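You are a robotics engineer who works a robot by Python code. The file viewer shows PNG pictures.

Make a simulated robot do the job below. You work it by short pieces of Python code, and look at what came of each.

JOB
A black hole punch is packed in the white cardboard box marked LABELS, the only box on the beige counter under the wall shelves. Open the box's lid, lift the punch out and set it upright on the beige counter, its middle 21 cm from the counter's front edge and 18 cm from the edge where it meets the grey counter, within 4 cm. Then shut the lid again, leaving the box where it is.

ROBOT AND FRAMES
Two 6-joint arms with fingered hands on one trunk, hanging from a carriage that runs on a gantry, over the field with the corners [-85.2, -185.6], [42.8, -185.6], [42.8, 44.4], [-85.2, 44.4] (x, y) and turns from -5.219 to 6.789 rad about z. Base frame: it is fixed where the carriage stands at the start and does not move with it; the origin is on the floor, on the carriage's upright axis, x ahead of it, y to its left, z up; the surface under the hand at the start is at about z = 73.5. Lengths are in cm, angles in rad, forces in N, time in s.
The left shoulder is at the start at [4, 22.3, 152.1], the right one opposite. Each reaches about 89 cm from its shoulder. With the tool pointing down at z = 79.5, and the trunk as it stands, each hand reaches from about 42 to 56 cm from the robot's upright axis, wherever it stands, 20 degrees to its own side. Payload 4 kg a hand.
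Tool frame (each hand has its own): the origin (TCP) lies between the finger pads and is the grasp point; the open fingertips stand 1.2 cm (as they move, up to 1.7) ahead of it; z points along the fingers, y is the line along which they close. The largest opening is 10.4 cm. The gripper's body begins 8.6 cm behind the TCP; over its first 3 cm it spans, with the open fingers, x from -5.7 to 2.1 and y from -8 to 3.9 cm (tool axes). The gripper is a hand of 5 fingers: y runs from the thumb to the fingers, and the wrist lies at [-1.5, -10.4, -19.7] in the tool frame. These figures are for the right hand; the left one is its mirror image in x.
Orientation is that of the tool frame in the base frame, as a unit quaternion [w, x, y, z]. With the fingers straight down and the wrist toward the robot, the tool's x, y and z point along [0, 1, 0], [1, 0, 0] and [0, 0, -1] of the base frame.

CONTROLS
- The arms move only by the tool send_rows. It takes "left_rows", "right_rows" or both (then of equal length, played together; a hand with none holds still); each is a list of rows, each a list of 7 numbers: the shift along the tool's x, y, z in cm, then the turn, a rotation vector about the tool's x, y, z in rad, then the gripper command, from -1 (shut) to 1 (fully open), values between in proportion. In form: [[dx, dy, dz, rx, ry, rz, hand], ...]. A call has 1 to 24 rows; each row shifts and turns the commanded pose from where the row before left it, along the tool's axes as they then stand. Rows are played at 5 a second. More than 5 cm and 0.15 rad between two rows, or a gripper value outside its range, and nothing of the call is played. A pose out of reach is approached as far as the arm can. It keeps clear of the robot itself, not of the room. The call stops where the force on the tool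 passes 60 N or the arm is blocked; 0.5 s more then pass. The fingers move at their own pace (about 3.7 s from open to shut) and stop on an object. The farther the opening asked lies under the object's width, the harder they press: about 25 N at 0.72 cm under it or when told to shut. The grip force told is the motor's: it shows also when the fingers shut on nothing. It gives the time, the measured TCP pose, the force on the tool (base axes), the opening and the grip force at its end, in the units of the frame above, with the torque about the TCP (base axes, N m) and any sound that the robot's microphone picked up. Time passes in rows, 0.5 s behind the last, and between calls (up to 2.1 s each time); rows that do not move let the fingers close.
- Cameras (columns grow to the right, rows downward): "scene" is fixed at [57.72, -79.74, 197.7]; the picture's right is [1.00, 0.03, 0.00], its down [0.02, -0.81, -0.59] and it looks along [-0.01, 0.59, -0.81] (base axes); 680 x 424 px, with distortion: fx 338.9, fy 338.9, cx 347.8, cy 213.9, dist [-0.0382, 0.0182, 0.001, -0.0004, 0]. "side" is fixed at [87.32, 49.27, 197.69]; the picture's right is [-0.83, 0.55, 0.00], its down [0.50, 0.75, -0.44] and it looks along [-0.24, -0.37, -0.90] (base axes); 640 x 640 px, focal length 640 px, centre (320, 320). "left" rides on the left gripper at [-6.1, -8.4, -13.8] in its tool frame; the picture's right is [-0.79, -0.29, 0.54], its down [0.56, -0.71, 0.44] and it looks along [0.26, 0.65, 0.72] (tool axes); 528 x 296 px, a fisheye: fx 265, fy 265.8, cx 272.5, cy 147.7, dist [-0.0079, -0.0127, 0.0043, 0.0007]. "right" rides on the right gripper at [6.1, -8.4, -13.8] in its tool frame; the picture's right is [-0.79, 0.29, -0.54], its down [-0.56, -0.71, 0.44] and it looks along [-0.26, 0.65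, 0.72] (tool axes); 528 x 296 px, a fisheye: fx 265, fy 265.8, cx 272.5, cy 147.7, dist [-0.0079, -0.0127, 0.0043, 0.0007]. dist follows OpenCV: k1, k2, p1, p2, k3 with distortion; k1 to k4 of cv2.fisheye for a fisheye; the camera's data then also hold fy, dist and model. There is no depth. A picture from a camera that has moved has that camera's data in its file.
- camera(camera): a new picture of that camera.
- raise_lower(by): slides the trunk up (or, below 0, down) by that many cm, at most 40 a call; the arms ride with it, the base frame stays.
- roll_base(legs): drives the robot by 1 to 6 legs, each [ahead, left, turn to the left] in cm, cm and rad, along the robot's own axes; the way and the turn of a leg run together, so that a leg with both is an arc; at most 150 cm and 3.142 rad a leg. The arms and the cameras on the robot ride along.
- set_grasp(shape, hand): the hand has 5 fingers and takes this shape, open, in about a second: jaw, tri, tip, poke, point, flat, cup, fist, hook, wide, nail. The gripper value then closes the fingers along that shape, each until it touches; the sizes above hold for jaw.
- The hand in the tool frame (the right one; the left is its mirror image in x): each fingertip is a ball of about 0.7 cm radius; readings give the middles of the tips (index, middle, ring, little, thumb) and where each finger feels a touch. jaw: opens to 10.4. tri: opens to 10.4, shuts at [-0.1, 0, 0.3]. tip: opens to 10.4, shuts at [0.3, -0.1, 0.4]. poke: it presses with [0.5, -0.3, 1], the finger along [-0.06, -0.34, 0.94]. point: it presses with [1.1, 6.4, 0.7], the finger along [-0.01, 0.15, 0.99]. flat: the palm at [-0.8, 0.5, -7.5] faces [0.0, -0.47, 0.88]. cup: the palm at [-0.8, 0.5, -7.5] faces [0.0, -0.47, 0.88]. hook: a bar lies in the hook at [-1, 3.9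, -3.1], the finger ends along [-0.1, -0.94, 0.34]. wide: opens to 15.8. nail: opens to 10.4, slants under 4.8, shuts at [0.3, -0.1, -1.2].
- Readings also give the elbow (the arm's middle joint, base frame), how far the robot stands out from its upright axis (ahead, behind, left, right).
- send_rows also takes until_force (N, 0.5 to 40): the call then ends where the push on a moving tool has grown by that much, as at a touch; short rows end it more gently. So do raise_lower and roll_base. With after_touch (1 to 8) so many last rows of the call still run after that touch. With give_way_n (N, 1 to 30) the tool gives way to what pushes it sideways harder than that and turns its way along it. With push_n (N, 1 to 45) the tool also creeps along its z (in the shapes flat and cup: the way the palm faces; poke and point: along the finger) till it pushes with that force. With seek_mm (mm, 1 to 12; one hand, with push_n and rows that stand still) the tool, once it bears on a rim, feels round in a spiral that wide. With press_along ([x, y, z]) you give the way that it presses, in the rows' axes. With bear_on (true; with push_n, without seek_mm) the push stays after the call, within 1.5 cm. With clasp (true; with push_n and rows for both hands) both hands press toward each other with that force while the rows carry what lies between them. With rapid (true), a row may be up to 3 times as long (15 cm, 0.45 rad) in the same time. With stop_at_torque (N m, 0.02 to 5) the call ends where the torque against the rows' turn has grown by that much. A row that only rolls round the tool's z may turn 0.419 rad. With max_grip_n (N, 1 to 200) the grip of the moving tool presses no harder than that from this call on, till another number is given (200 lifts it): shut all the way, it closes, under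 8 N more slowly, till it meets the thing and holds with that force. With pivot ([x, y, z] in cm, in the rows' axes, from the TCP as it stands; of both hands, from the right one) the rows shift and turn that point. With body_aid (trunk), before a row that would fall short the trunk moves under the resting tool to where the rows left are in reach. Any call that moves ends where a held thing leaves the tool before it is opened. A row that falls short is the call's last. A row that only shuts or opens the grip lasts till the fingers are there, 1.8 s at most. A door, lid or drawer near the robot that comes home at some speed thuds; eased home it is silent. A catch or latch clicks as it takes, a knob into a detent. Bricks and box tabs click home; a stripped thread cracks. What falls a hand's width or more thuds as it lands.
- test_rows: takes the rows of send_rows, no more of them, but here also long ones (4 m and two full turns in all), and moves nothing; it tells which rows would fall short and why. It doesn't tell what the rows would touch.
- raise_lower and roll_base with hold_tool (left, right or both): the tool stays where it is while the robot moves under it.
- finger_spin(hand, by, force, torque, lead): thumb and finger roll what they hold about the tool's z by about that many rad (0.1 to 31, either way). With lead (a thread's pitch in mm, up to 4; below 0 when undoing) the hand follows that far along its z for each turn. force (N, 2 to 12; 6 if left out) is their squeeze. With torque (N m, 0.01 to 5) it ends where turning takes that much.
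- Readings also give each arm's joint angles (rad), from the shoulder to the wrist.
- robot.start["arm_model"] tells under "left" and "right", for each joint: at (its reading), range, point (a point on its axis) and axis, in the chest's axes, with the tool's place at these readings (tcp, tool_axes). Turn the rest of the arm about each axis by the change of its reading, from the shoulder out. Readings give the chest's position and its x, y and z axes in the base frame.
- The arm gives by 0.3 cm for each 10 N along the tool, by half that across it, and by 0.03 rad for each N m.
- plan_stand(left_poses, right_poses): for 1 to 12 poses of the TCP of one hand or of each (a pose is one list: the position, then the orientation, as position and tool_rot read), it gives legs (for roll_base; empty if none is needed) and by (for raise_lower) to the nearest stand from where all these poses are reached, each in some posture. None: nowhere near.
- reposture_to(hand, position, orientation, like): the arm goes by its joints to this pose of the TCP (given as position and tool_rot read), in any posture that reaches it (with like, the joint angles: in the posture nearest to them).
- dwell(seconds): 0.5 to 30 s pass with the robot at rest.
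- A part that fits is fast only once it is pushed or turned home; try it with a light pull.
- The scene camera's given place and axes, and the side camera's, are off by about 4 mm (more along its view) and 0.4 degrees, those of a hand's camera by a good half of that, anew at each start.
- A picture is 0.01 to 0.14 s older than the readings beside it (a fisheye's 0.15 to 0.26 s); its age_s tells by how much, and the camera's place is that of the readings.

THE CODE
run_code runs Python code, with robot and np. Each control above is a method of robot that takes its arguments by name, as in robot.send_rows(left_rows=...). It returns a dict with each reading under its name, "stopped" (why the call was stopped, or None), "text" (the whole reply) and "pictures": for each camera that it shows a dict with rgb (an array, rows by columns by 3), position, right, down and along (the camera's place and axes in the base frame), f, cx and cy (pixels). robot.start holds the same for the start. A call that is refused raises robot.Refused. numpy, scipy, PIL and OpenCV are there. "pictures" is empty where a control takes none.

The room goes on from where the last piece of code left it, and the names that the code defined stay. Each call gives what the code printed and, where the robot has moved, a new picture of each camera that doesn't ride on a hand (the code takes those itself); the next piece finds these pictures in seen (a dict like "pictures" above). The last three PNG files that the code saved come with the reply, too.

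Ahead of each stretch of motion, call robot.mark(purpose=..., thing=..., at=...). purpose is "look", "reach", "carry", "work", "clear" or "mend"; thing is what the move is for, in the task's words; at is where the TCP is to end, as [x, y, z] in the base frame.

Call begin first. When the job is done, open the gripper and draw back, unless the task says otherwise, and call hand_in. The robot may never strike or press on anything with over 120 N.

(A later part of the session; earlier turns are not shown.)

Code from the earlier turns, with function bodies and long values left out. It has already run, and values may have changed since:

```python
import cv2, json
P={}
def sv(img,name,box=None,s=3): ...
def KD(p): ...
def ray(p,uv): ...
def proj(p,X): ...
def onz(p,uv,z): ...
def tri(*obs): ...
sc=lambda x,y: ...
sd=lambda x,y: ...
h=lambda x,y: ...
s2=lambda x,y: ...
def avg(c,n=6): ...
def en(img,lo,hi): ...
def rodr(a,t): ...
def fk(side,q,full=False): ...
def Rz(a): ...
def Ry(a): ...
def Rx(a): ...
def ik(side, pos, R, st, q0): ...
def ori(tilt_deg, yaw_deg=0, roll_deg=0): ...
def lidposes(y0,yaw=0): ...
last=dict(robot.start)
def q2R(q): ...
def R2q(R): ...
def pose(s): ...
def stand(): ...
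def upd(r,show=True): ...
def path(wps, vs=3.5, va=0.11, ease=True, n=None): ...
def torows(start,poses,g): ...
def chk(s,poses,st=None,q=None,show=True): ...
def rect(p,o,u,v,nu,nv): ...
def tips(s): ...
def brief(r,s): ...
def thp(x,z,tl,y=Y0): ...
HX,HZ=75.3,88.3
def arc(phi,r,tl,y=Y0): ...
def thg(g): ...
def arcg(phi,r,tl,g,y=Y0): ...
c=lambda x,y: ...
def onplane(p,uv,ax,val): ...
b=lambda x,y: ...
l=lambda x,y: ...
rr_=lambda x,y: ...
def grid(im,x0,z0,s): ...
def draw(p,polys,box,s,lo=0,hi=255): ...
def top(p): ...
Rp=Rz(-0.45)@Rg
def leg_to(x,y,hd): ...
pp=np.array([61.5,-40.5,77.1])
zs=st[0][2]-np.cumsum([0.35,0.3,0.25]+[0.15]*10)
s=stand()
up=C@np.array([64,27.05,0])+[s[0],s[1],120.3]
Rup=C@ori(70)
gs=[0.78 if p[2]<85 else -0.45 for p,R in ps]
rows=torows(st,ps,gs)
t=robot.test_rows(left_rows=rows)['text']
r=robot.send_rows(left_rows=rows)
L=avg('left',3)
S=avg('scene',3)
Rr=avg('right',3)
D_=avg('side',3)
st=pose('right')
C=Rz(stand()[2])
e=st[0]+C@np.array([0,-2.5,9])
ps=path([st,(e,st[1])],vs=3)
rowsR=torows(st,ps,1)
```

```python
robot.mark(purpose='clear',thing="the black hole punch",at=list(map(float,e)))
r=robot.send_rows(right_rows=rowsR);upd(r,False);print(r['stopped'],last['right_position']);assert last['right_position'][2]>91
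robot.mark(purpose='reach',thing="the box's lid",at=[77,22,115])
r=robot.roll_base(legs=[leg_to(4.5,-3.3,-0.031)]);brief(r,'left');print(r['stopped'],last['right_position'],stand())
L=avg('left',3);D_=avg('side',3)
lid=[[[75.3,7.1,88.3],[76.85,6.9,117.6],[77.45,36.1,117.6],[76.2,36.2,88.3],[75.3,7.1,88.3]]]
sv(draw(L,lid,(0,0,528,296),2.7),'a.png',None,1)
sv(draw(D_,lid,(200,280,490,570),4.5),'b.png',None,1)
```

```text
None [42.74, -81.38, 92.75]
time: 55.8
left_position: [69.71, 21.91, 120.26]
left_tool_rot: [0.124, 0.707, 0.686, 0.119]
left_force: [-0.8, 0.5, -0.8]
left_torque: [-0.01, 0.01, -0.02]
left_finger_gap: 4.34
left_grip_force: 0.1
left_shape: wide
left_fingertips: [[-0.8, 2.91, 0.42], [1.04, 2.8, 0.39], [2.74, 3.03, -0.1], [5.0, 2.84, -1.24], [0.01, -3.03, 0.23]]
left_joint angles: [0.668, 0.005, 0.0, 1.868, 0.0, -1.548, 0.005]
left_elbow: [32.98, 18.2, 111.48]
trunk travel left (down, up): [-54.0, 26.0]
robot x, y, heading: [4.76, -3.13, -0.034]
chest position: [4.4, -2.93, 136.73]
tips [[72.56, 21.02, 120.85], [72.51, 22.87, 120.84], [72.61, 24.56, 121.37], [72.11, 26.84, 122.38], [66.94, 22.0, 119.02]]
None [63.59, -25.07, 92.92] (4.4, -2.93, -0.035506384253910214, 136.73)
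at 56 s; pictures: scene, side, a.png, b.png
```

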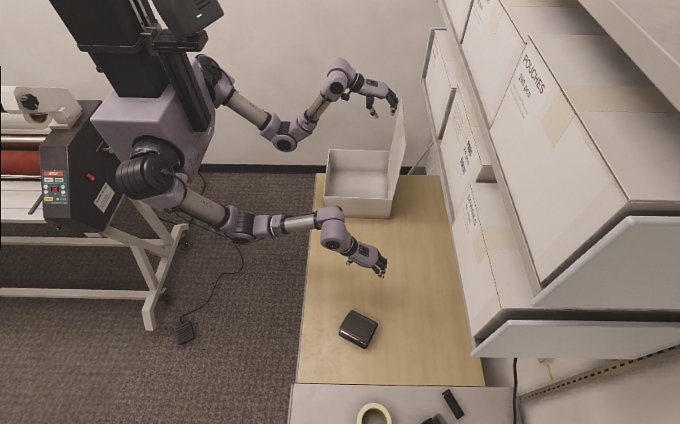

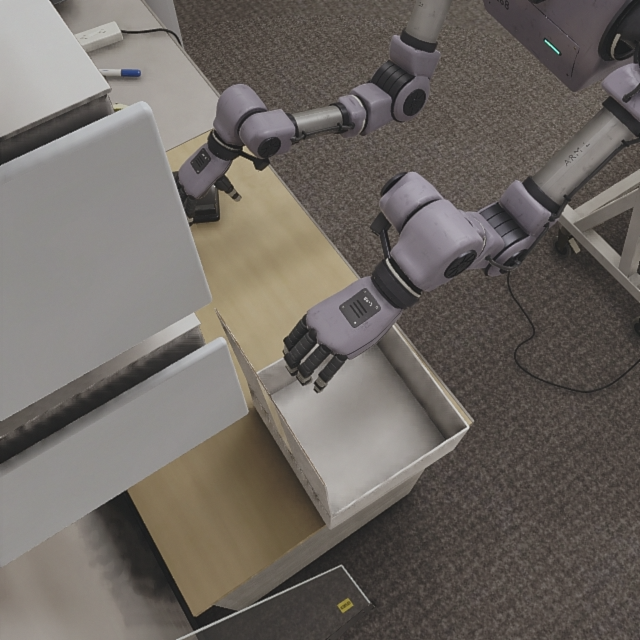

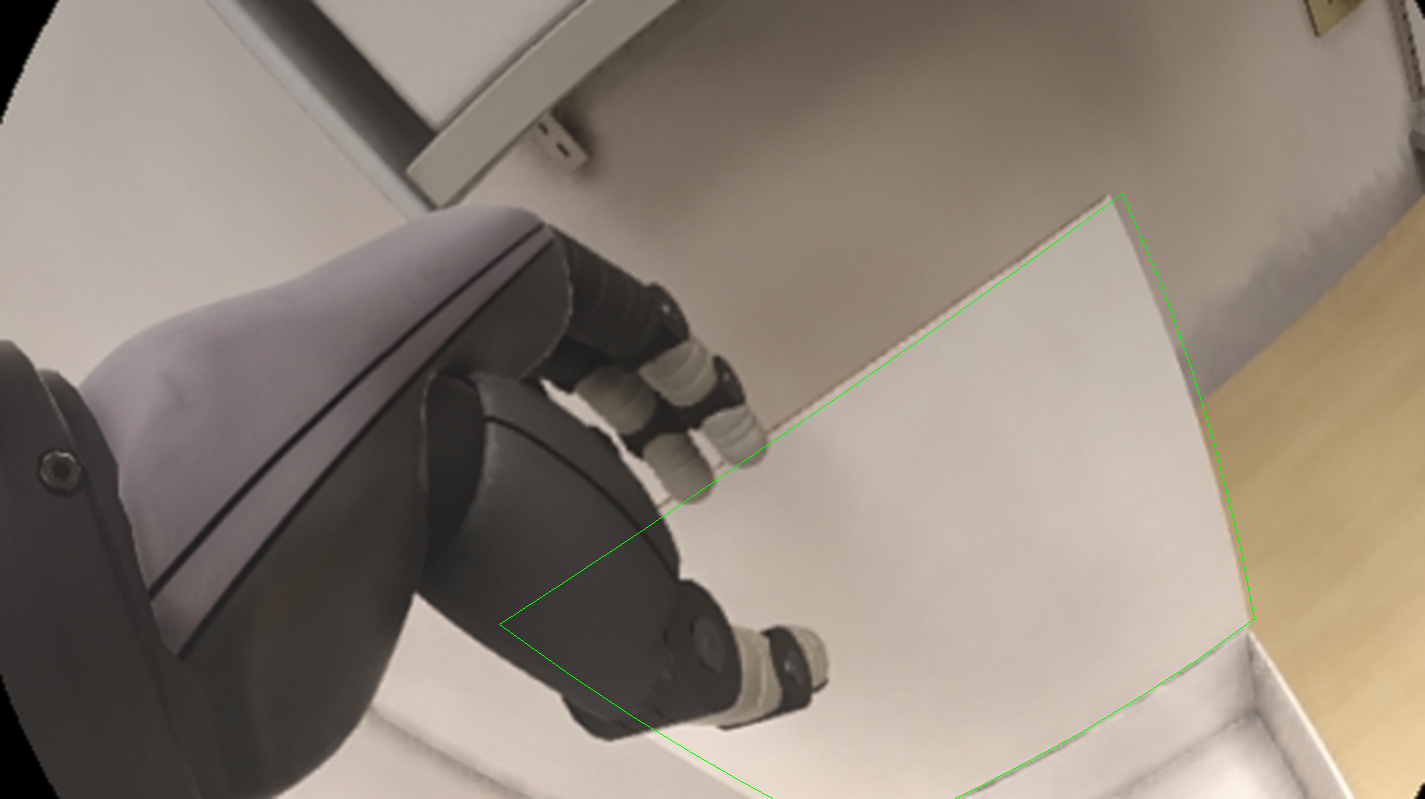

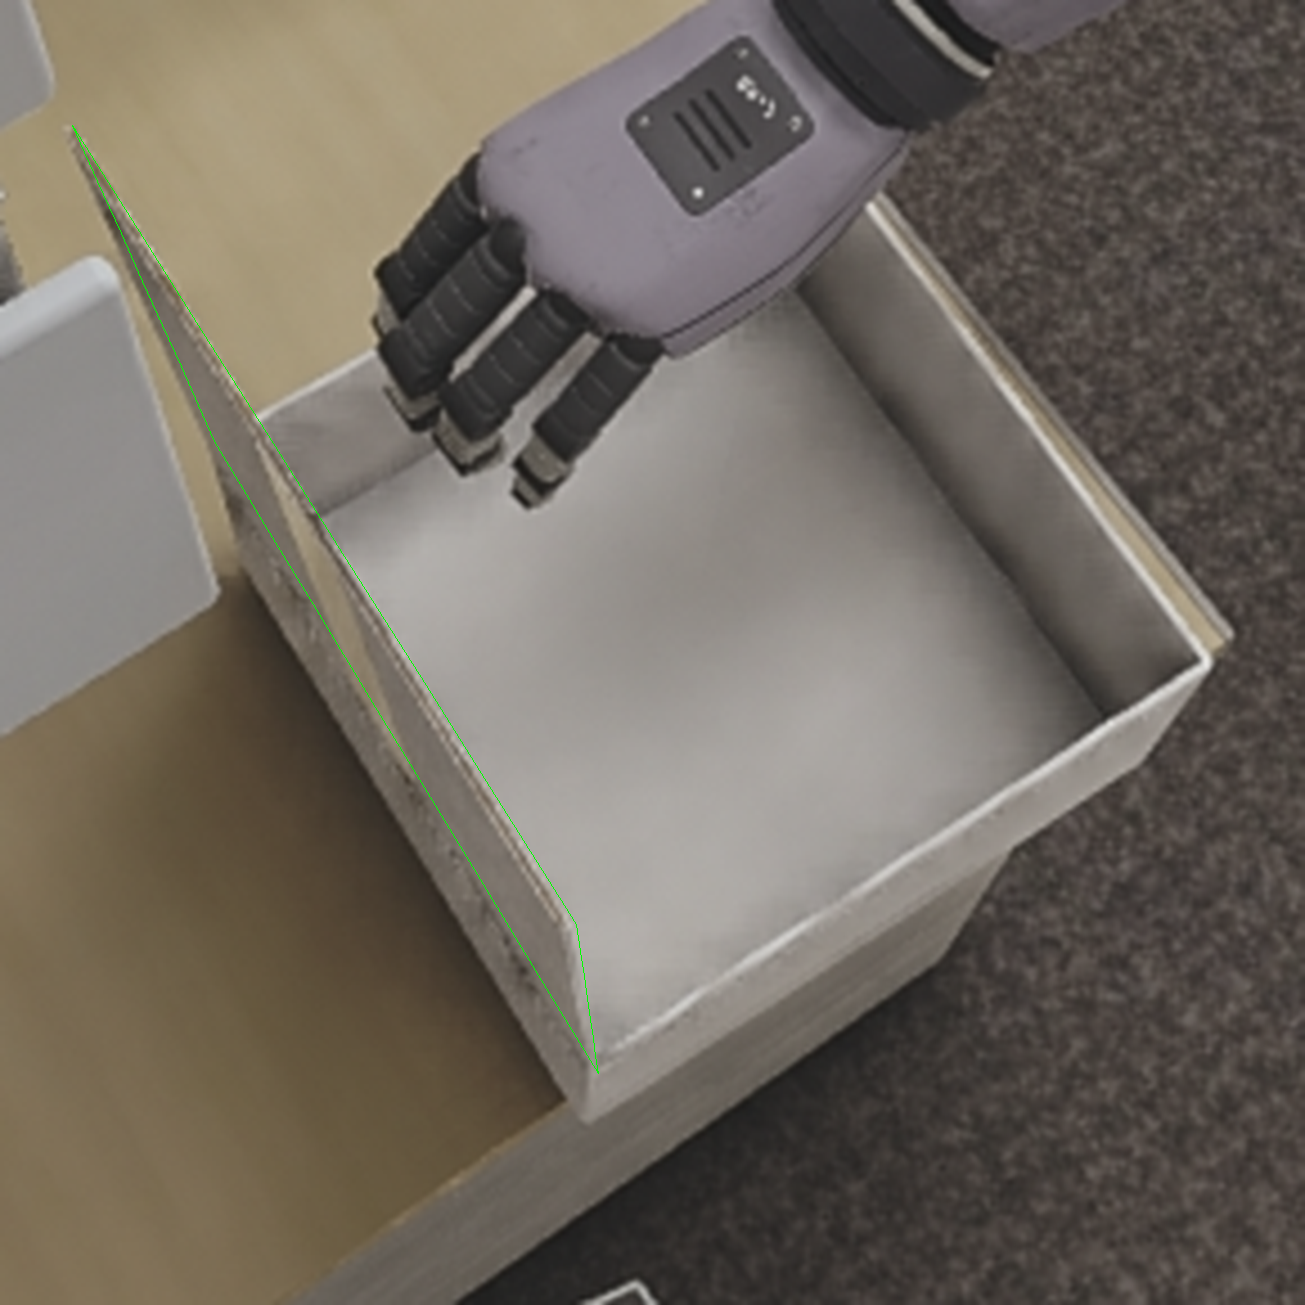

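```python
s=stand();HD=np.degrees(s[2]);HX=75.75
yy=lambda x:s[1]+27.05/np.cos(s[2])+np.tan(s[2])*(x-s[0])
THc=np.array([0,-2.22,0.28])
def arc2(phi,r,tl):
    f=np.radians(phi);R=ori(tl,HD);x=HX-r*np.cos(f)
    return (np.array([x,yy(x),HZ+r*np.sin(f)])-R@THc,R)
R70=ori(70,HD);st=pose('left')
W=lambda x,z:(np.array([x,yy(x),z]),R70)
ps=path([st,W(75.2,119.7),W(76.9,117.6),W(76.9,115.3)],vs=2.0)
gs=np.interp(np.arange(len(ps)),[0,len(ps)-4,len(ps)-1],[-0.45,-0.45,-0.65])
rows=torows(st,ps,gs);t=robot.test_rows(left_rows=rows)['text'];assert 'every row' in t,t
r=robot.send_rows(left_rows=rows);brief(r,'left')
T=tips('left');assert r['stopped'] is None and T[4,0]<76.3 and T[1,0]>78 and T[1,2]<116.5 and np.linalg.norm(last['left_force'])<2.5
w=np.ones(22);w[0]=w[-1]=0.3;w[1]=w[-2]=0.5;w[2]=w[-3]=0.75
ph=88-76*np.cumsum(w)/w.sum()
rr=np.interp(ph,[12,30,50,75,88],[28.3,27.7,27.0,26.2,26.0]);tl=np.interp(ph,[12,30,88],[28,35,70])
ps=[arc2(*a) for a in zip(ph,rr,tl)];print(ps[0][0],chk('left',ps,show=False))
rows=torows(pose('left'),ps,-0.65);t=robot.test_rows(left_rows=rows)['text'];assert 'every row' in t,t
robot.mark(purpose='work',thing="the box's lid",at=list(map(float,arc2(0,29.7,28)[0])))
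r=robot.send_rows(left_rows=rows);brief(r,'left');print(r['stopped'])
L=avg('left',3);D_=avg('side',3)
sv(L['rgb'],'a.png',None,2.7)
rim=[[[75.3,7.1,88.1],[46.45,8.0,88.1],[47.34,36.51,88.1],[76.1,35.75,88.1]]]
sv(draw(D_,rim,(200,260,490,550),4.5),'b.png',None,1)
```

```text
time: 57.9
left_position: [76.83, 21.73, 115.35]
left_tool_rot: [0.124, 0.707, 0.686, 0.119]
left_force: [0.2, -0.1, 0.3]
left_torque: [0.03, 0.0, -0.02]
left_finger_gap: 2.96
left_grip_force: 6.6
left_shape: wide
left_fingertips: [[-0.68, 1.93, 0.3], [1.04, 2.22, 0.35], [2.85, 2.14, 0.05], [4.9, 2.21, -1.23], [0.06, -1.6, 0.14]]
left_joint angles: [0.728, 0.002, 0.0, 1.531, -0.002, -1.269, 0.005]
left_elbow: [34.42, 18.08, 113.14]
left joints allow a turn about the tool's z of: [1.745, -2.094]
trunk travel left (down, up): [-54.0, 26.0]
robot x, y, heading: [4.76, -3.09, -0.034]
chest position: [4.4, -2.92, 136.73]
tips [[78.73, 20.99, 115.72], [79.07, 22.7, 115.77], [78.95, 24.52, 116.02], [78.64, 26.58, 117.25], [75.37, 21.83, 114.68]]
[ 76.28  21.58 115.33] (array([-0.46, -0.  ,  0.  ,  1.86, -0.  ,  0.33,  0.  ]), np.float64(0.28733184414576307), np.float64(0.006327179388238672), np.float64(0.13615535563170755))
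time: 62.8
left_position: [48.88, 22.55, 95.94]
left_tool_rot: [0.371, 0.618, 0.593, 0.358]
left_force: [0.0, 0.1, 0.2]
left_torque: [0.01, 0.0, -0.02]
left_finger_gap: 2.72
left_grip_force: 0.1
left_shape: wide
left_fingertips: [[-0.73, 2.17, 0.41], [1.02, 2.06, 0.43], [2.85, 2.14, 0.05], [4.9, 2.21, -1.23], [0.03, -2.21, 0.24]]
left_joint angles: [-0.463, 0.005, 0.0, 1.854, -0.002, 0.34, 0.003]
left_elbow: [-3.45, 19.65, 104.4]
left joints allow a turn about the tool's z of: [3.142, -0.175]
trunk travel left (down, up): [-54.0, 26.0]
robot x, y, heading: [4.76, -3.09, -0.034]
chest position: [4.4, -2.92, 136.73]
tips [[50.23, 21.76, 97.66], [50.26, 23.51, 97.56], [50.04, 25.35, 97.81], [49.02, 27.44, 98.48], [48.06, 22.62, 93.87]]
None
at 63 s; pictures: scene, side, a.png, b.png
```

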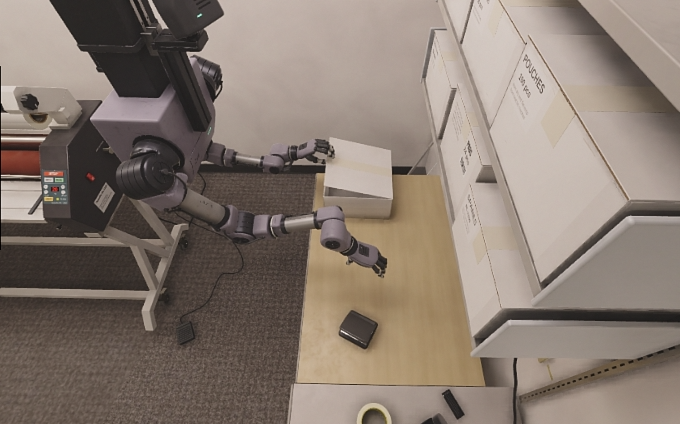

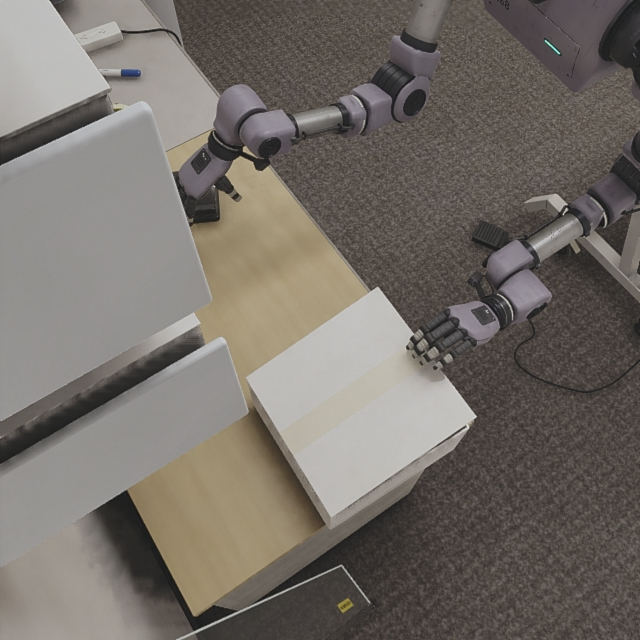

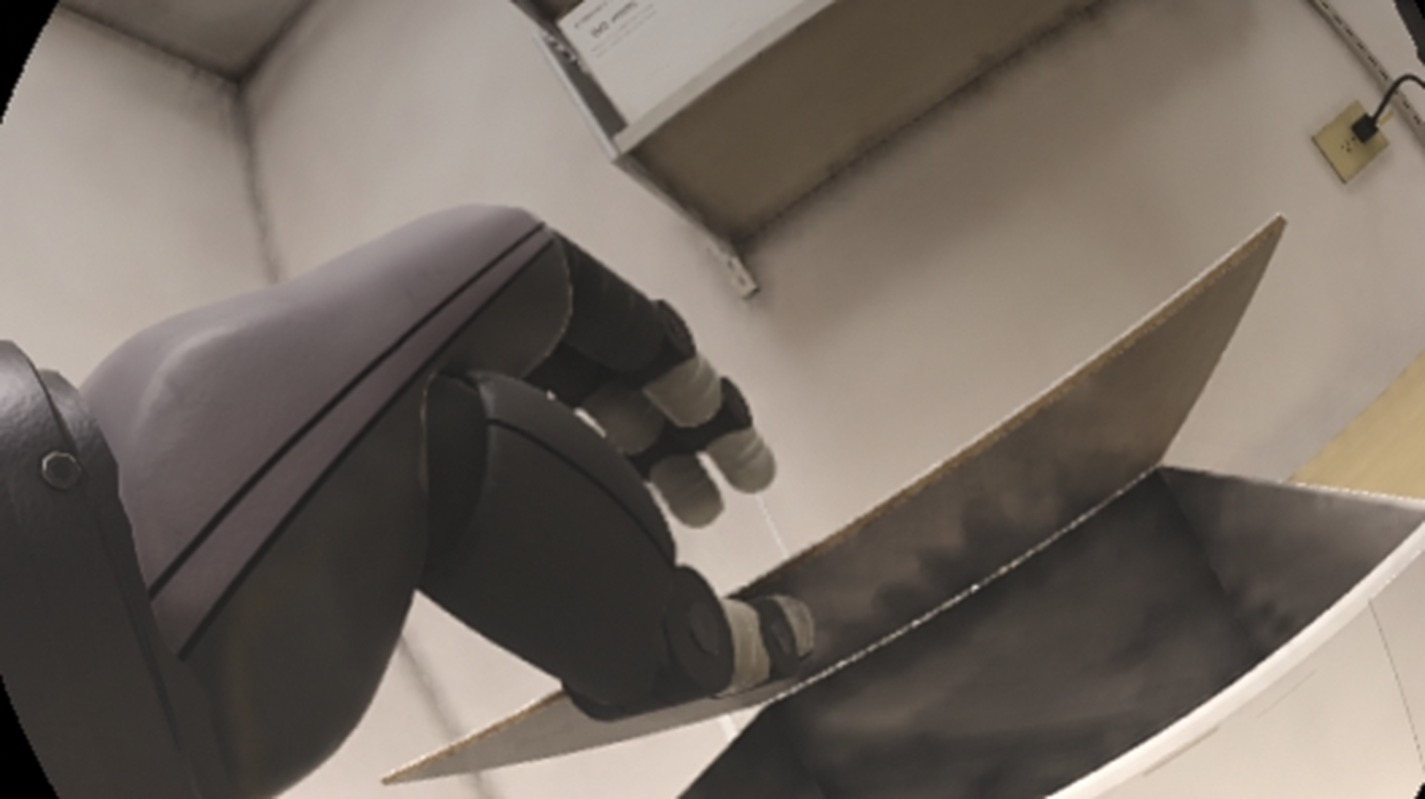

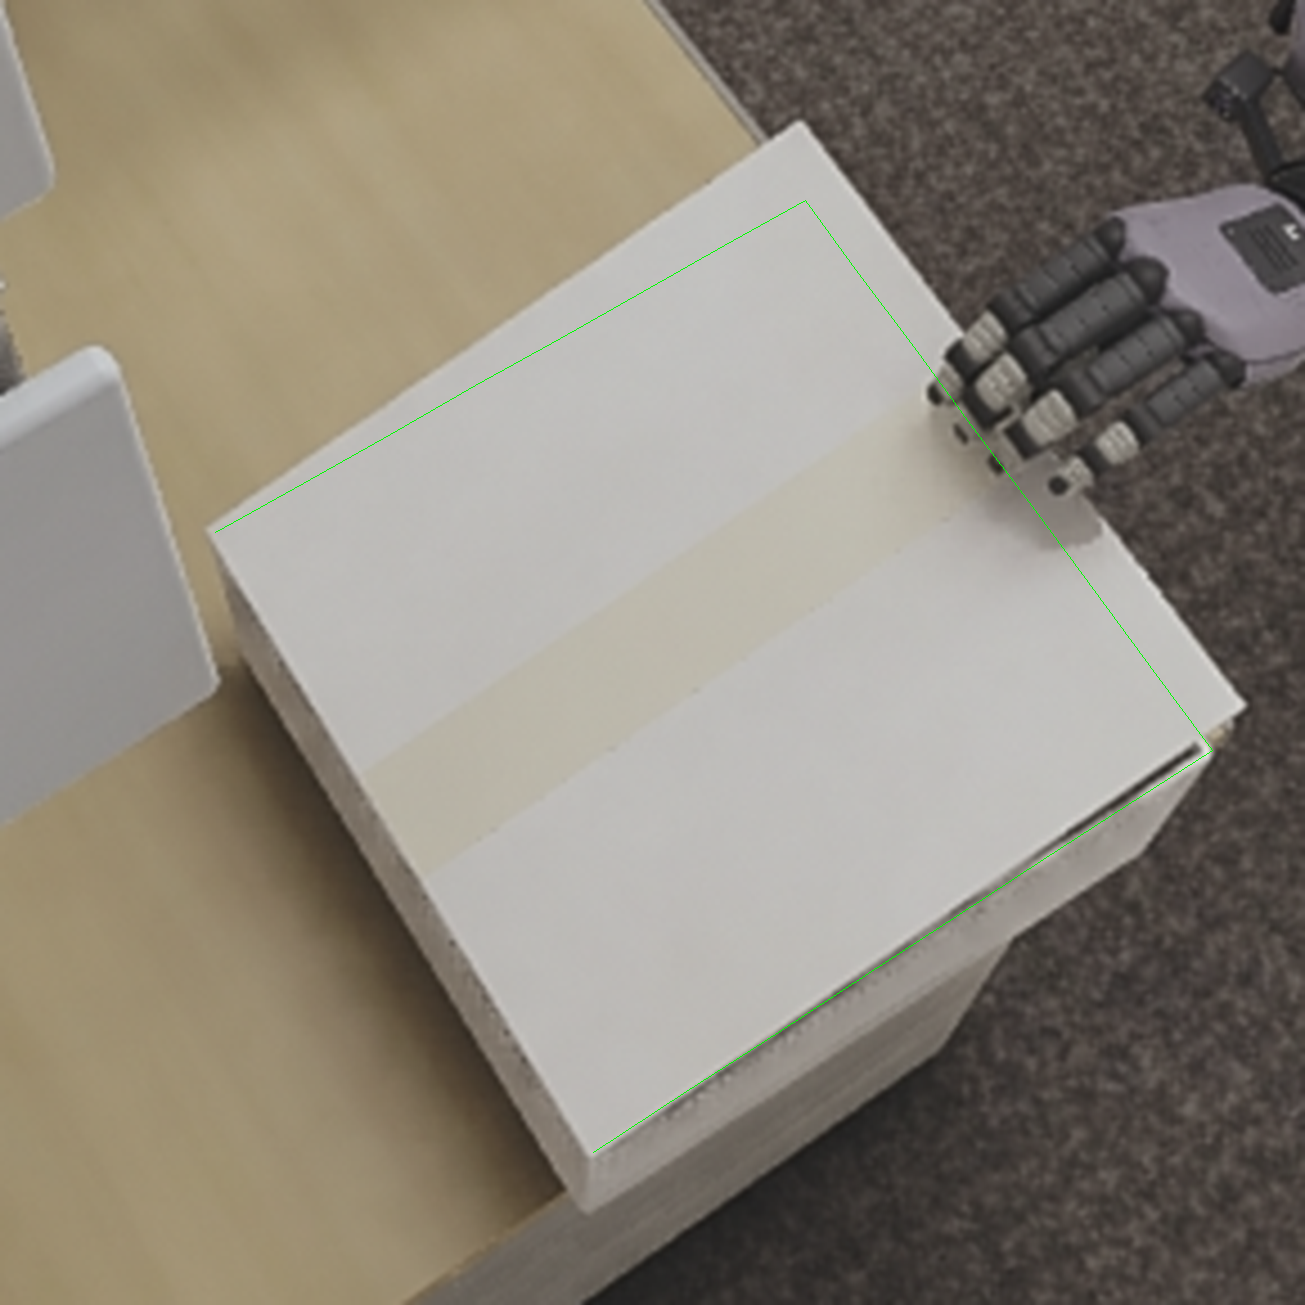

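```python
R28=ori(28,HD)
tb=lambda x,z:(np.array([x,yy(x),z])-R28@THc,R28)
ps=[tb(*a) for a in [(47.95,93.4),(47.7,92.4),(47.45,91.4),(47.2,90.5),(46.9,89.8),(46.55,89.3),(46.25,88.95),(46.0,88.65),(45.8,88.4),(45.55,88.2),(45.2,88.1),(44.9,88.1)]]
rows=torows(pose('left'),ps,-0.65);t=robot.test_rows(left_rows=rows)['text'];assert 'every row' in t,t
r=robot.send_rows(left_rows=rows);brief(r,'left');print(r['stopped'])
L=avg('left',3);D_=avg('side',3)
sv(L['rgb'],'a.png',None,2.7)
im=rect(L,[47.1,38,93],[-0.025*0.031,-0.025,0],[0,0,-0.025],1360,440).astype(np.uint8).copy()
for z in range(83,93):
    y=int((93-z)*40);cv2.line(im,(800,y),(830,y),(255,0,0),1);cv2.putText(im,str(z),(835,y+4),0,0.4,(255,0,0))
sv(im,'b.png',None,1)
sv(np.dstack([P['side']['rgb'].mean(2),D_['rgb'].mean(2),D_['rgb'].mean(2)]),'c.png',(230,280,490,540),5)
```

```text
time: 65.6
left_position: [45.79, 22.65, 90.4]
left_tool_rot: [0.37, 0.619, 0.594, 0.357]
left_force: [-0.2, -0.4, -0.1]
left_torque: [-0.04, -0.02, 0.0]
left_finger_gap: 2.72
left_grip_force: 0.2
left_shape: wide
left_fingertips: [[-0.73, 2.17, 0.41], [1.02, 2.06, 0.43], [2.85, 2.14, 0.05], [4.9, 2.21, -1.23], [0.03, -2.21, 0.24]]
left_joint angles: [-0.487, 0.003, 0.0, 1.67, -0.003, 0.545, 0.003]
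left_elbow: [-4.04, 19.76, 104.89]
left joints allow a turn about the tool's z of: [3.142, -2.443]
trunk travel left (down, up): [-54.0, 26.0]
robot x, y, heading: [4.76, -3.09, -0.034]
chest position: [4.41, -2.92, 136.73]
heard: thud
tips [[47.14, 21.86, 92.12], [47.18, 23.61, 92.02], [46.96, 25.45, 92.27], [45.94, 27.54, 92.94], [44.96, 22.72, 88.34]]
None
at 66 s; pictures: scene, side, a.png, b.png, c.png
```

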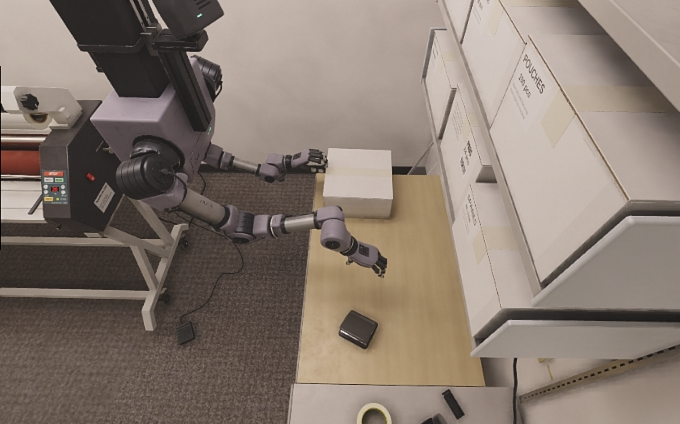

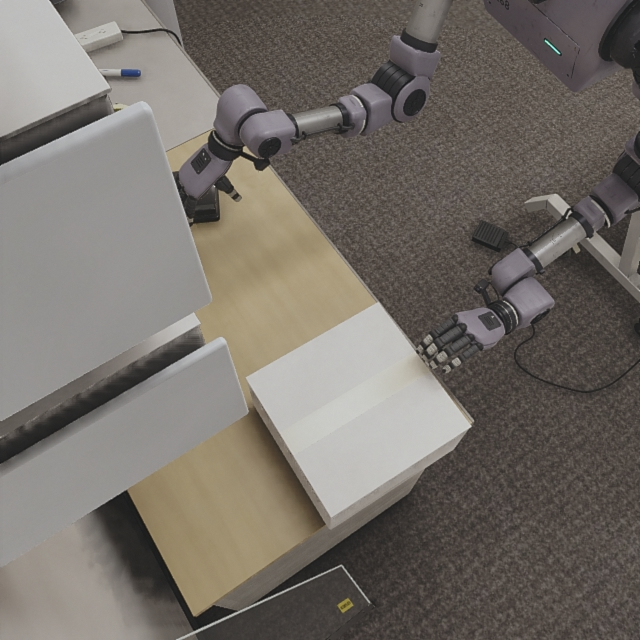

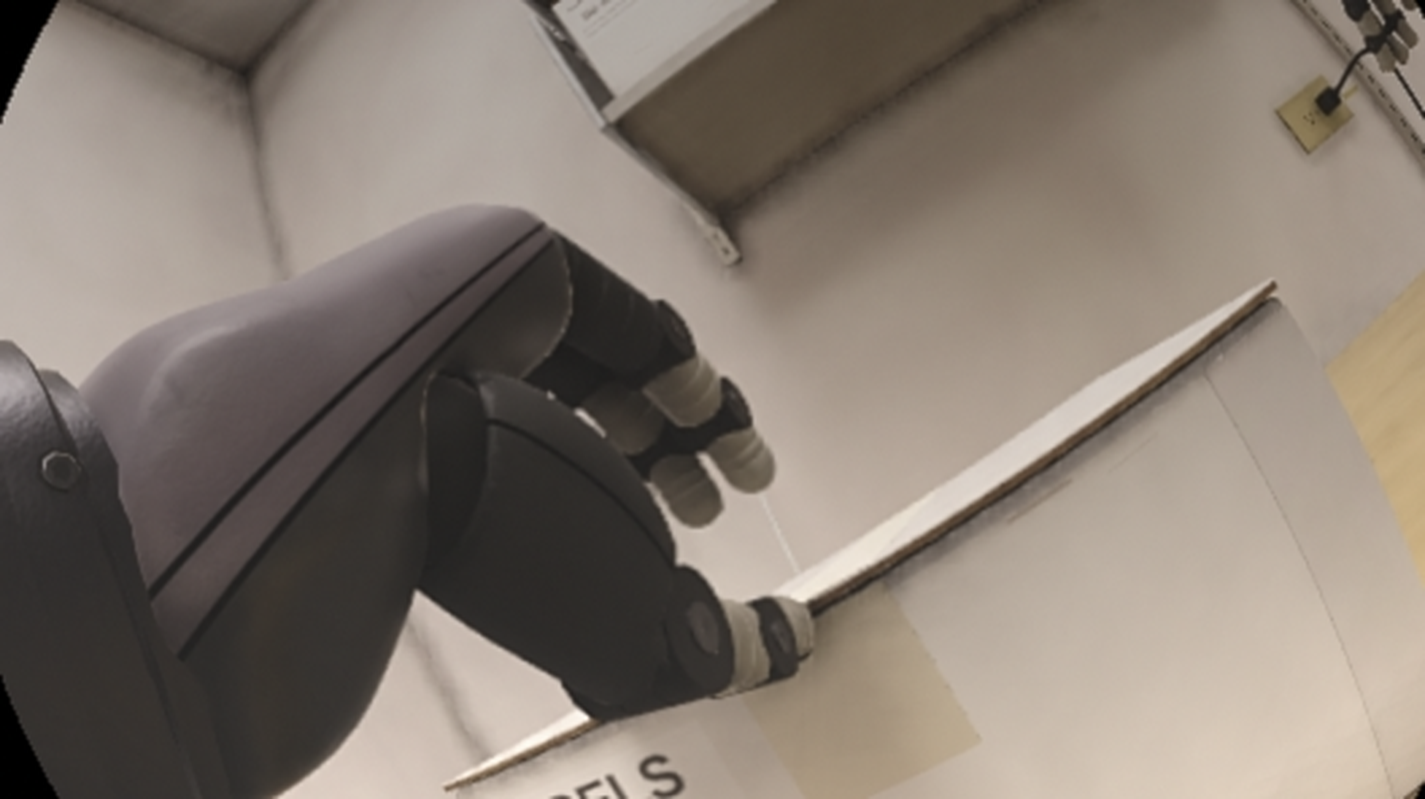

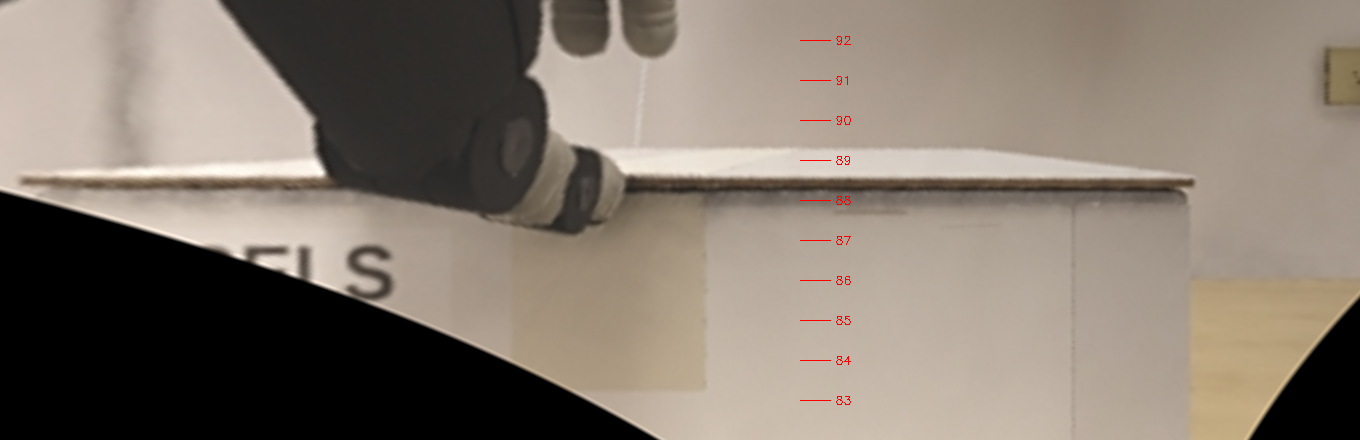

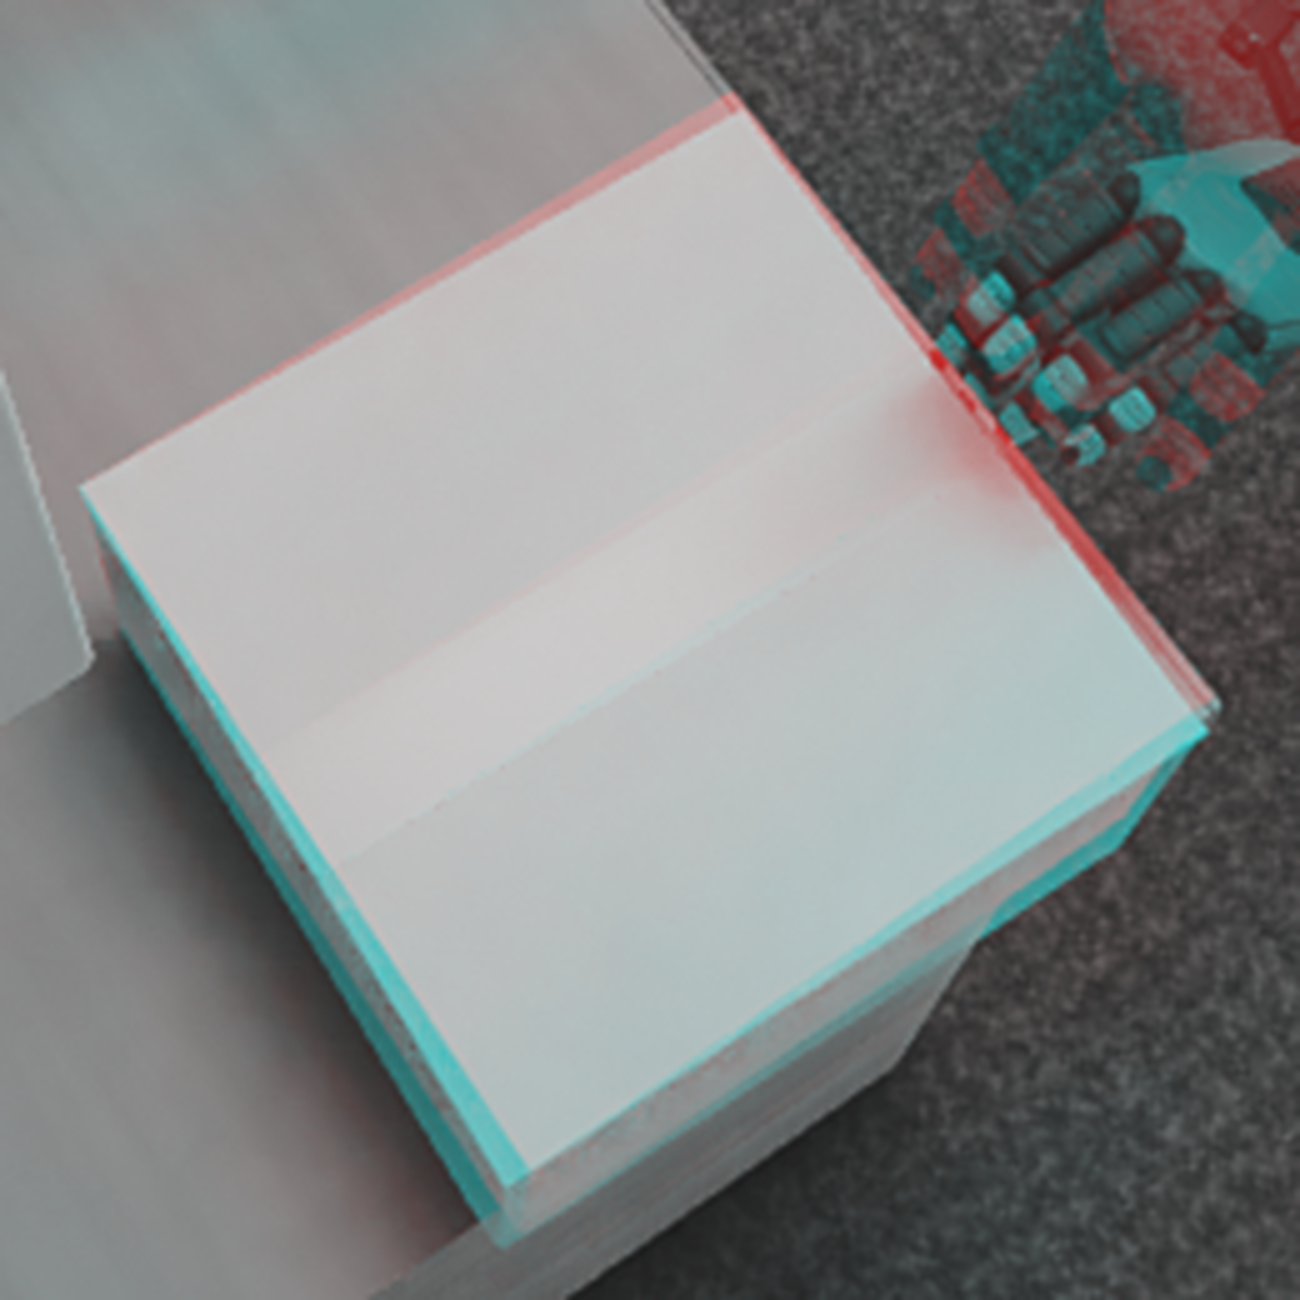

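```python
st=pose('left');e=np.array([36.5,yy(36.5),95.5])
ps=path([st,(e,ori(30,HD))],n=12)
rows=torows(st,ps,[-0.65,-0.4]+[1]*10);t=robot.test_rows(left_rows=rows)['text'];assert 'every row' in t,t
robot.mark(purpose='clear',thing="the box's lid",at=list(map(float,e)))
r=robot.send_rows(left_rows=rows);brief(r,'left');print(r['stopped'])
L=avg('left',2);S=avg('scene',3)
sv(L['rgb'],'a.png',None,2.5)
sv(np.hstack([P['scene']['rgb'][130:424,270:530],S['rgb'][130:424,270:530]]),'b.png',None,3)
m=(S['rgb'].mean(2)<75);m[:300]=0;m[360:]=0;m[:,:325]=0;m[:,395:]=0
v,u=np.nonzero(m);c_=onz(S,((u.min()+u.max())/2,(v.min()+v.max())/2),76);k=onz(S,s2(653,842),73.5);print('punch from front edge, seam',c_[0]-39.4,c_[1]-k[1])
```

```text
time: 68.4
left_position: [36.34, 23.19, 95.57]
left_tool_rot: [0.36, 0.621, 0.602, 0.349]
left_force: [-0.2, 0.2, 0.1]
left_torque: [-0.01, 0.01, 0.0]
left_finger_gap: 15.57
left_grip_force: 0.1
left_shape: wide
left_fingertips: [[-1.39, 8.53, -1.7], [1.02, 8.64, -1.55], [3.39, 8.59, -1.93], [5.99, 7.68, -3.76], [-0.03, -8.48, -1.36]]
left_joint angles: [-0.808, 0.002, 0.0, 1.991, 0.016, 0.515, -0.014]
left_elbow: [-13.16, 19.92, 110.91]
left joints allow a turn about the tool's z of: [1.92, -0.349]
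trunk travel left (down, up): [-54.0, 26.0]
robot x, y, heading: [4.76, -3.09, -0.034]
chest position: [4.4, -2.91, 136.73]
tips [[39.06, 21.71, 103.82], [39.32, 24.12, 103.84], [39.04, 26.5, 103.98], [37.08, 29.16, 104.1], [30.95, 23.33, 88.89]]
None
punch from front edge, seam 21.004359596448246 17.566049827121013
at 68 s; pictures: scene, side, a.png, b.png
```

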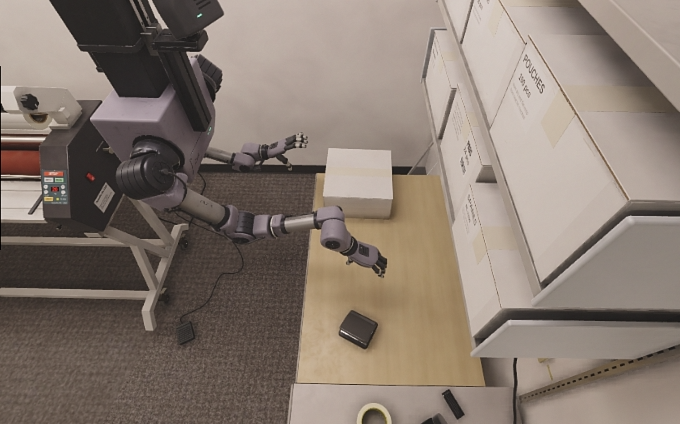

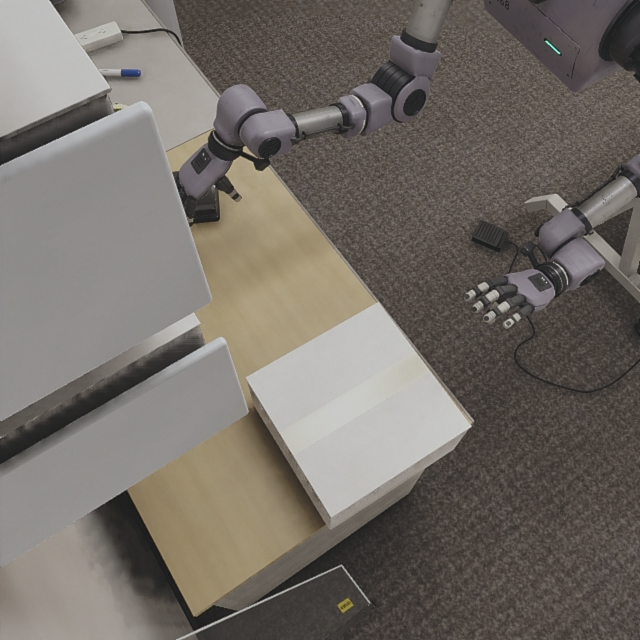

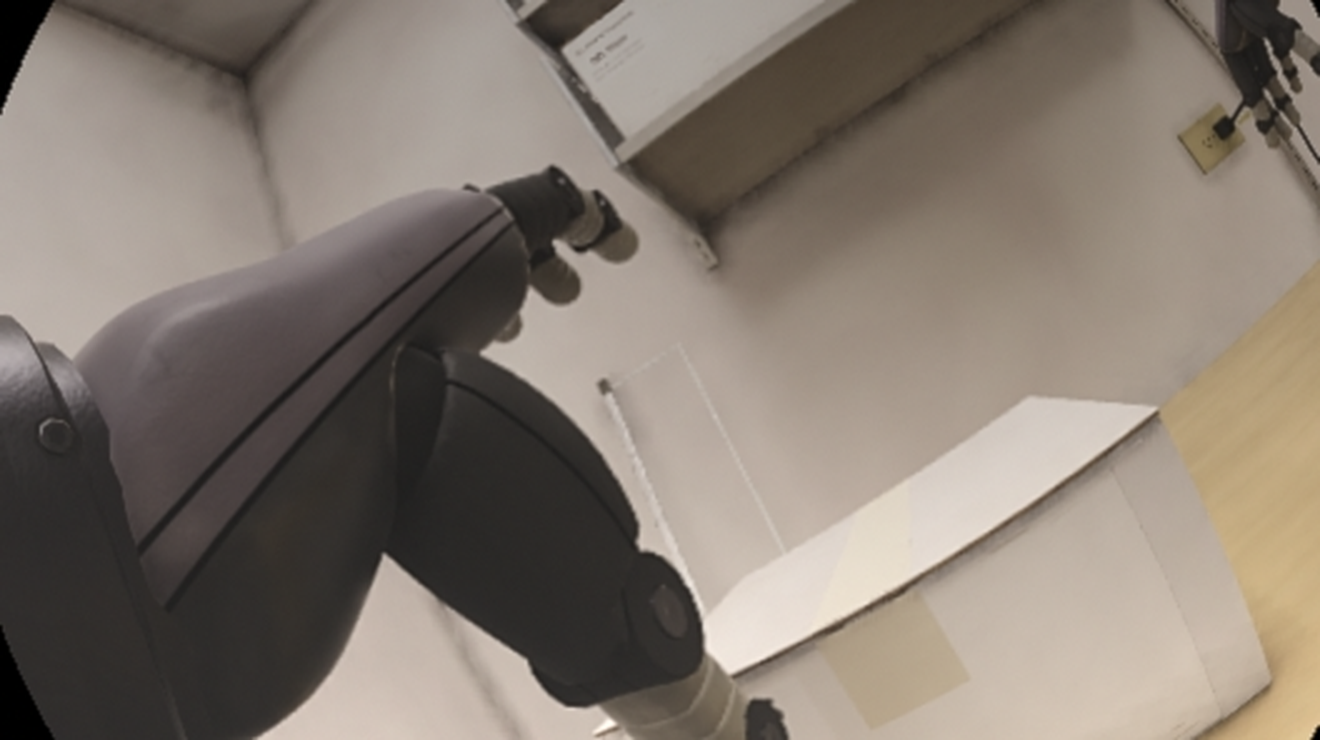

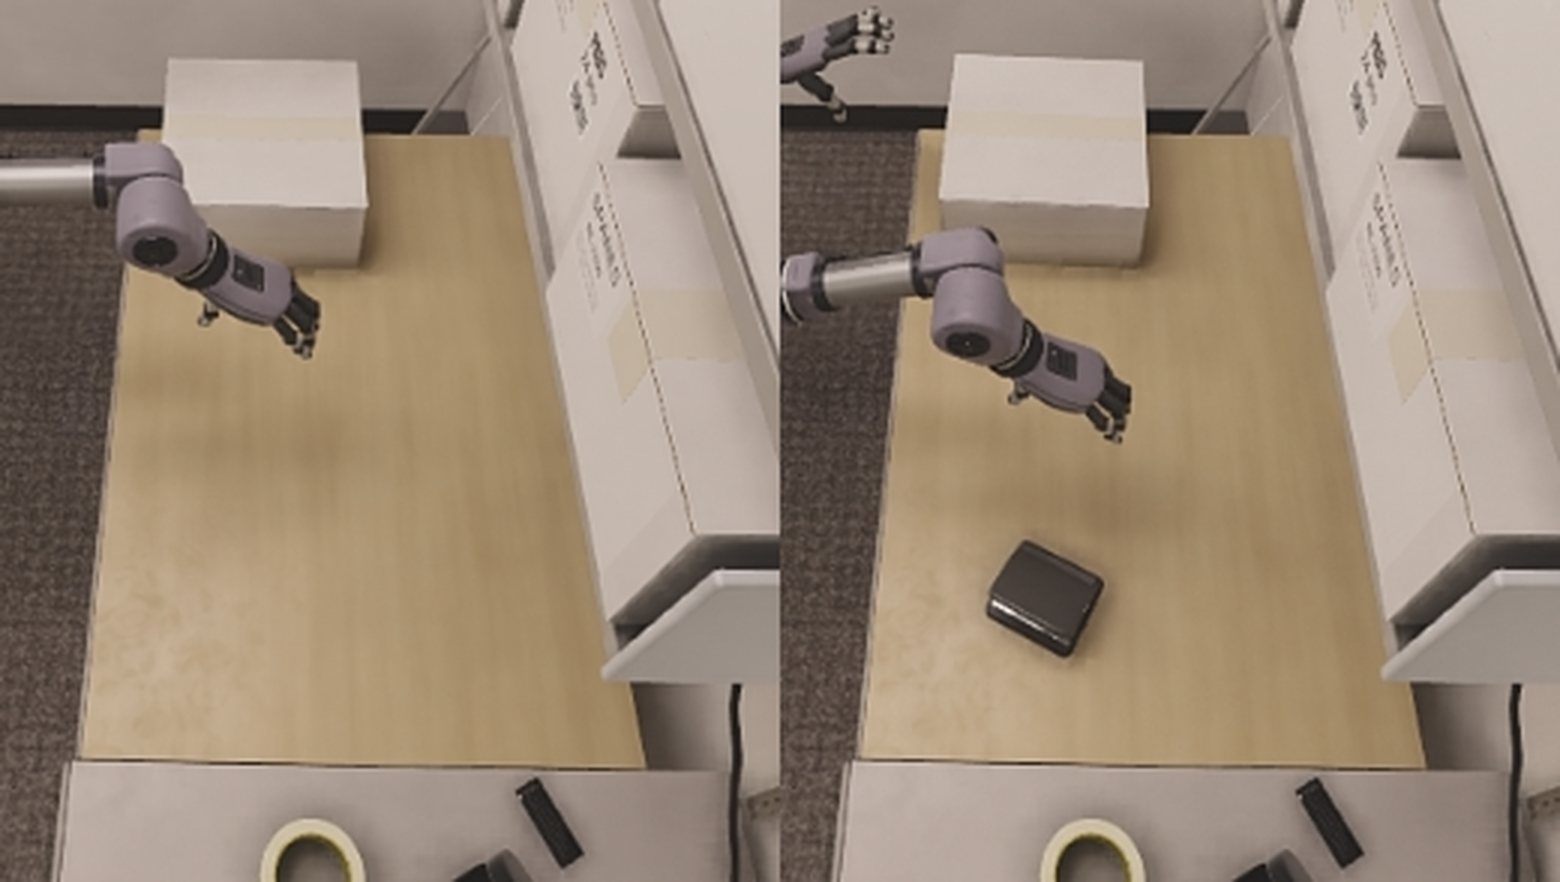

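Request:
hand_in()

```text
Handed in.
```

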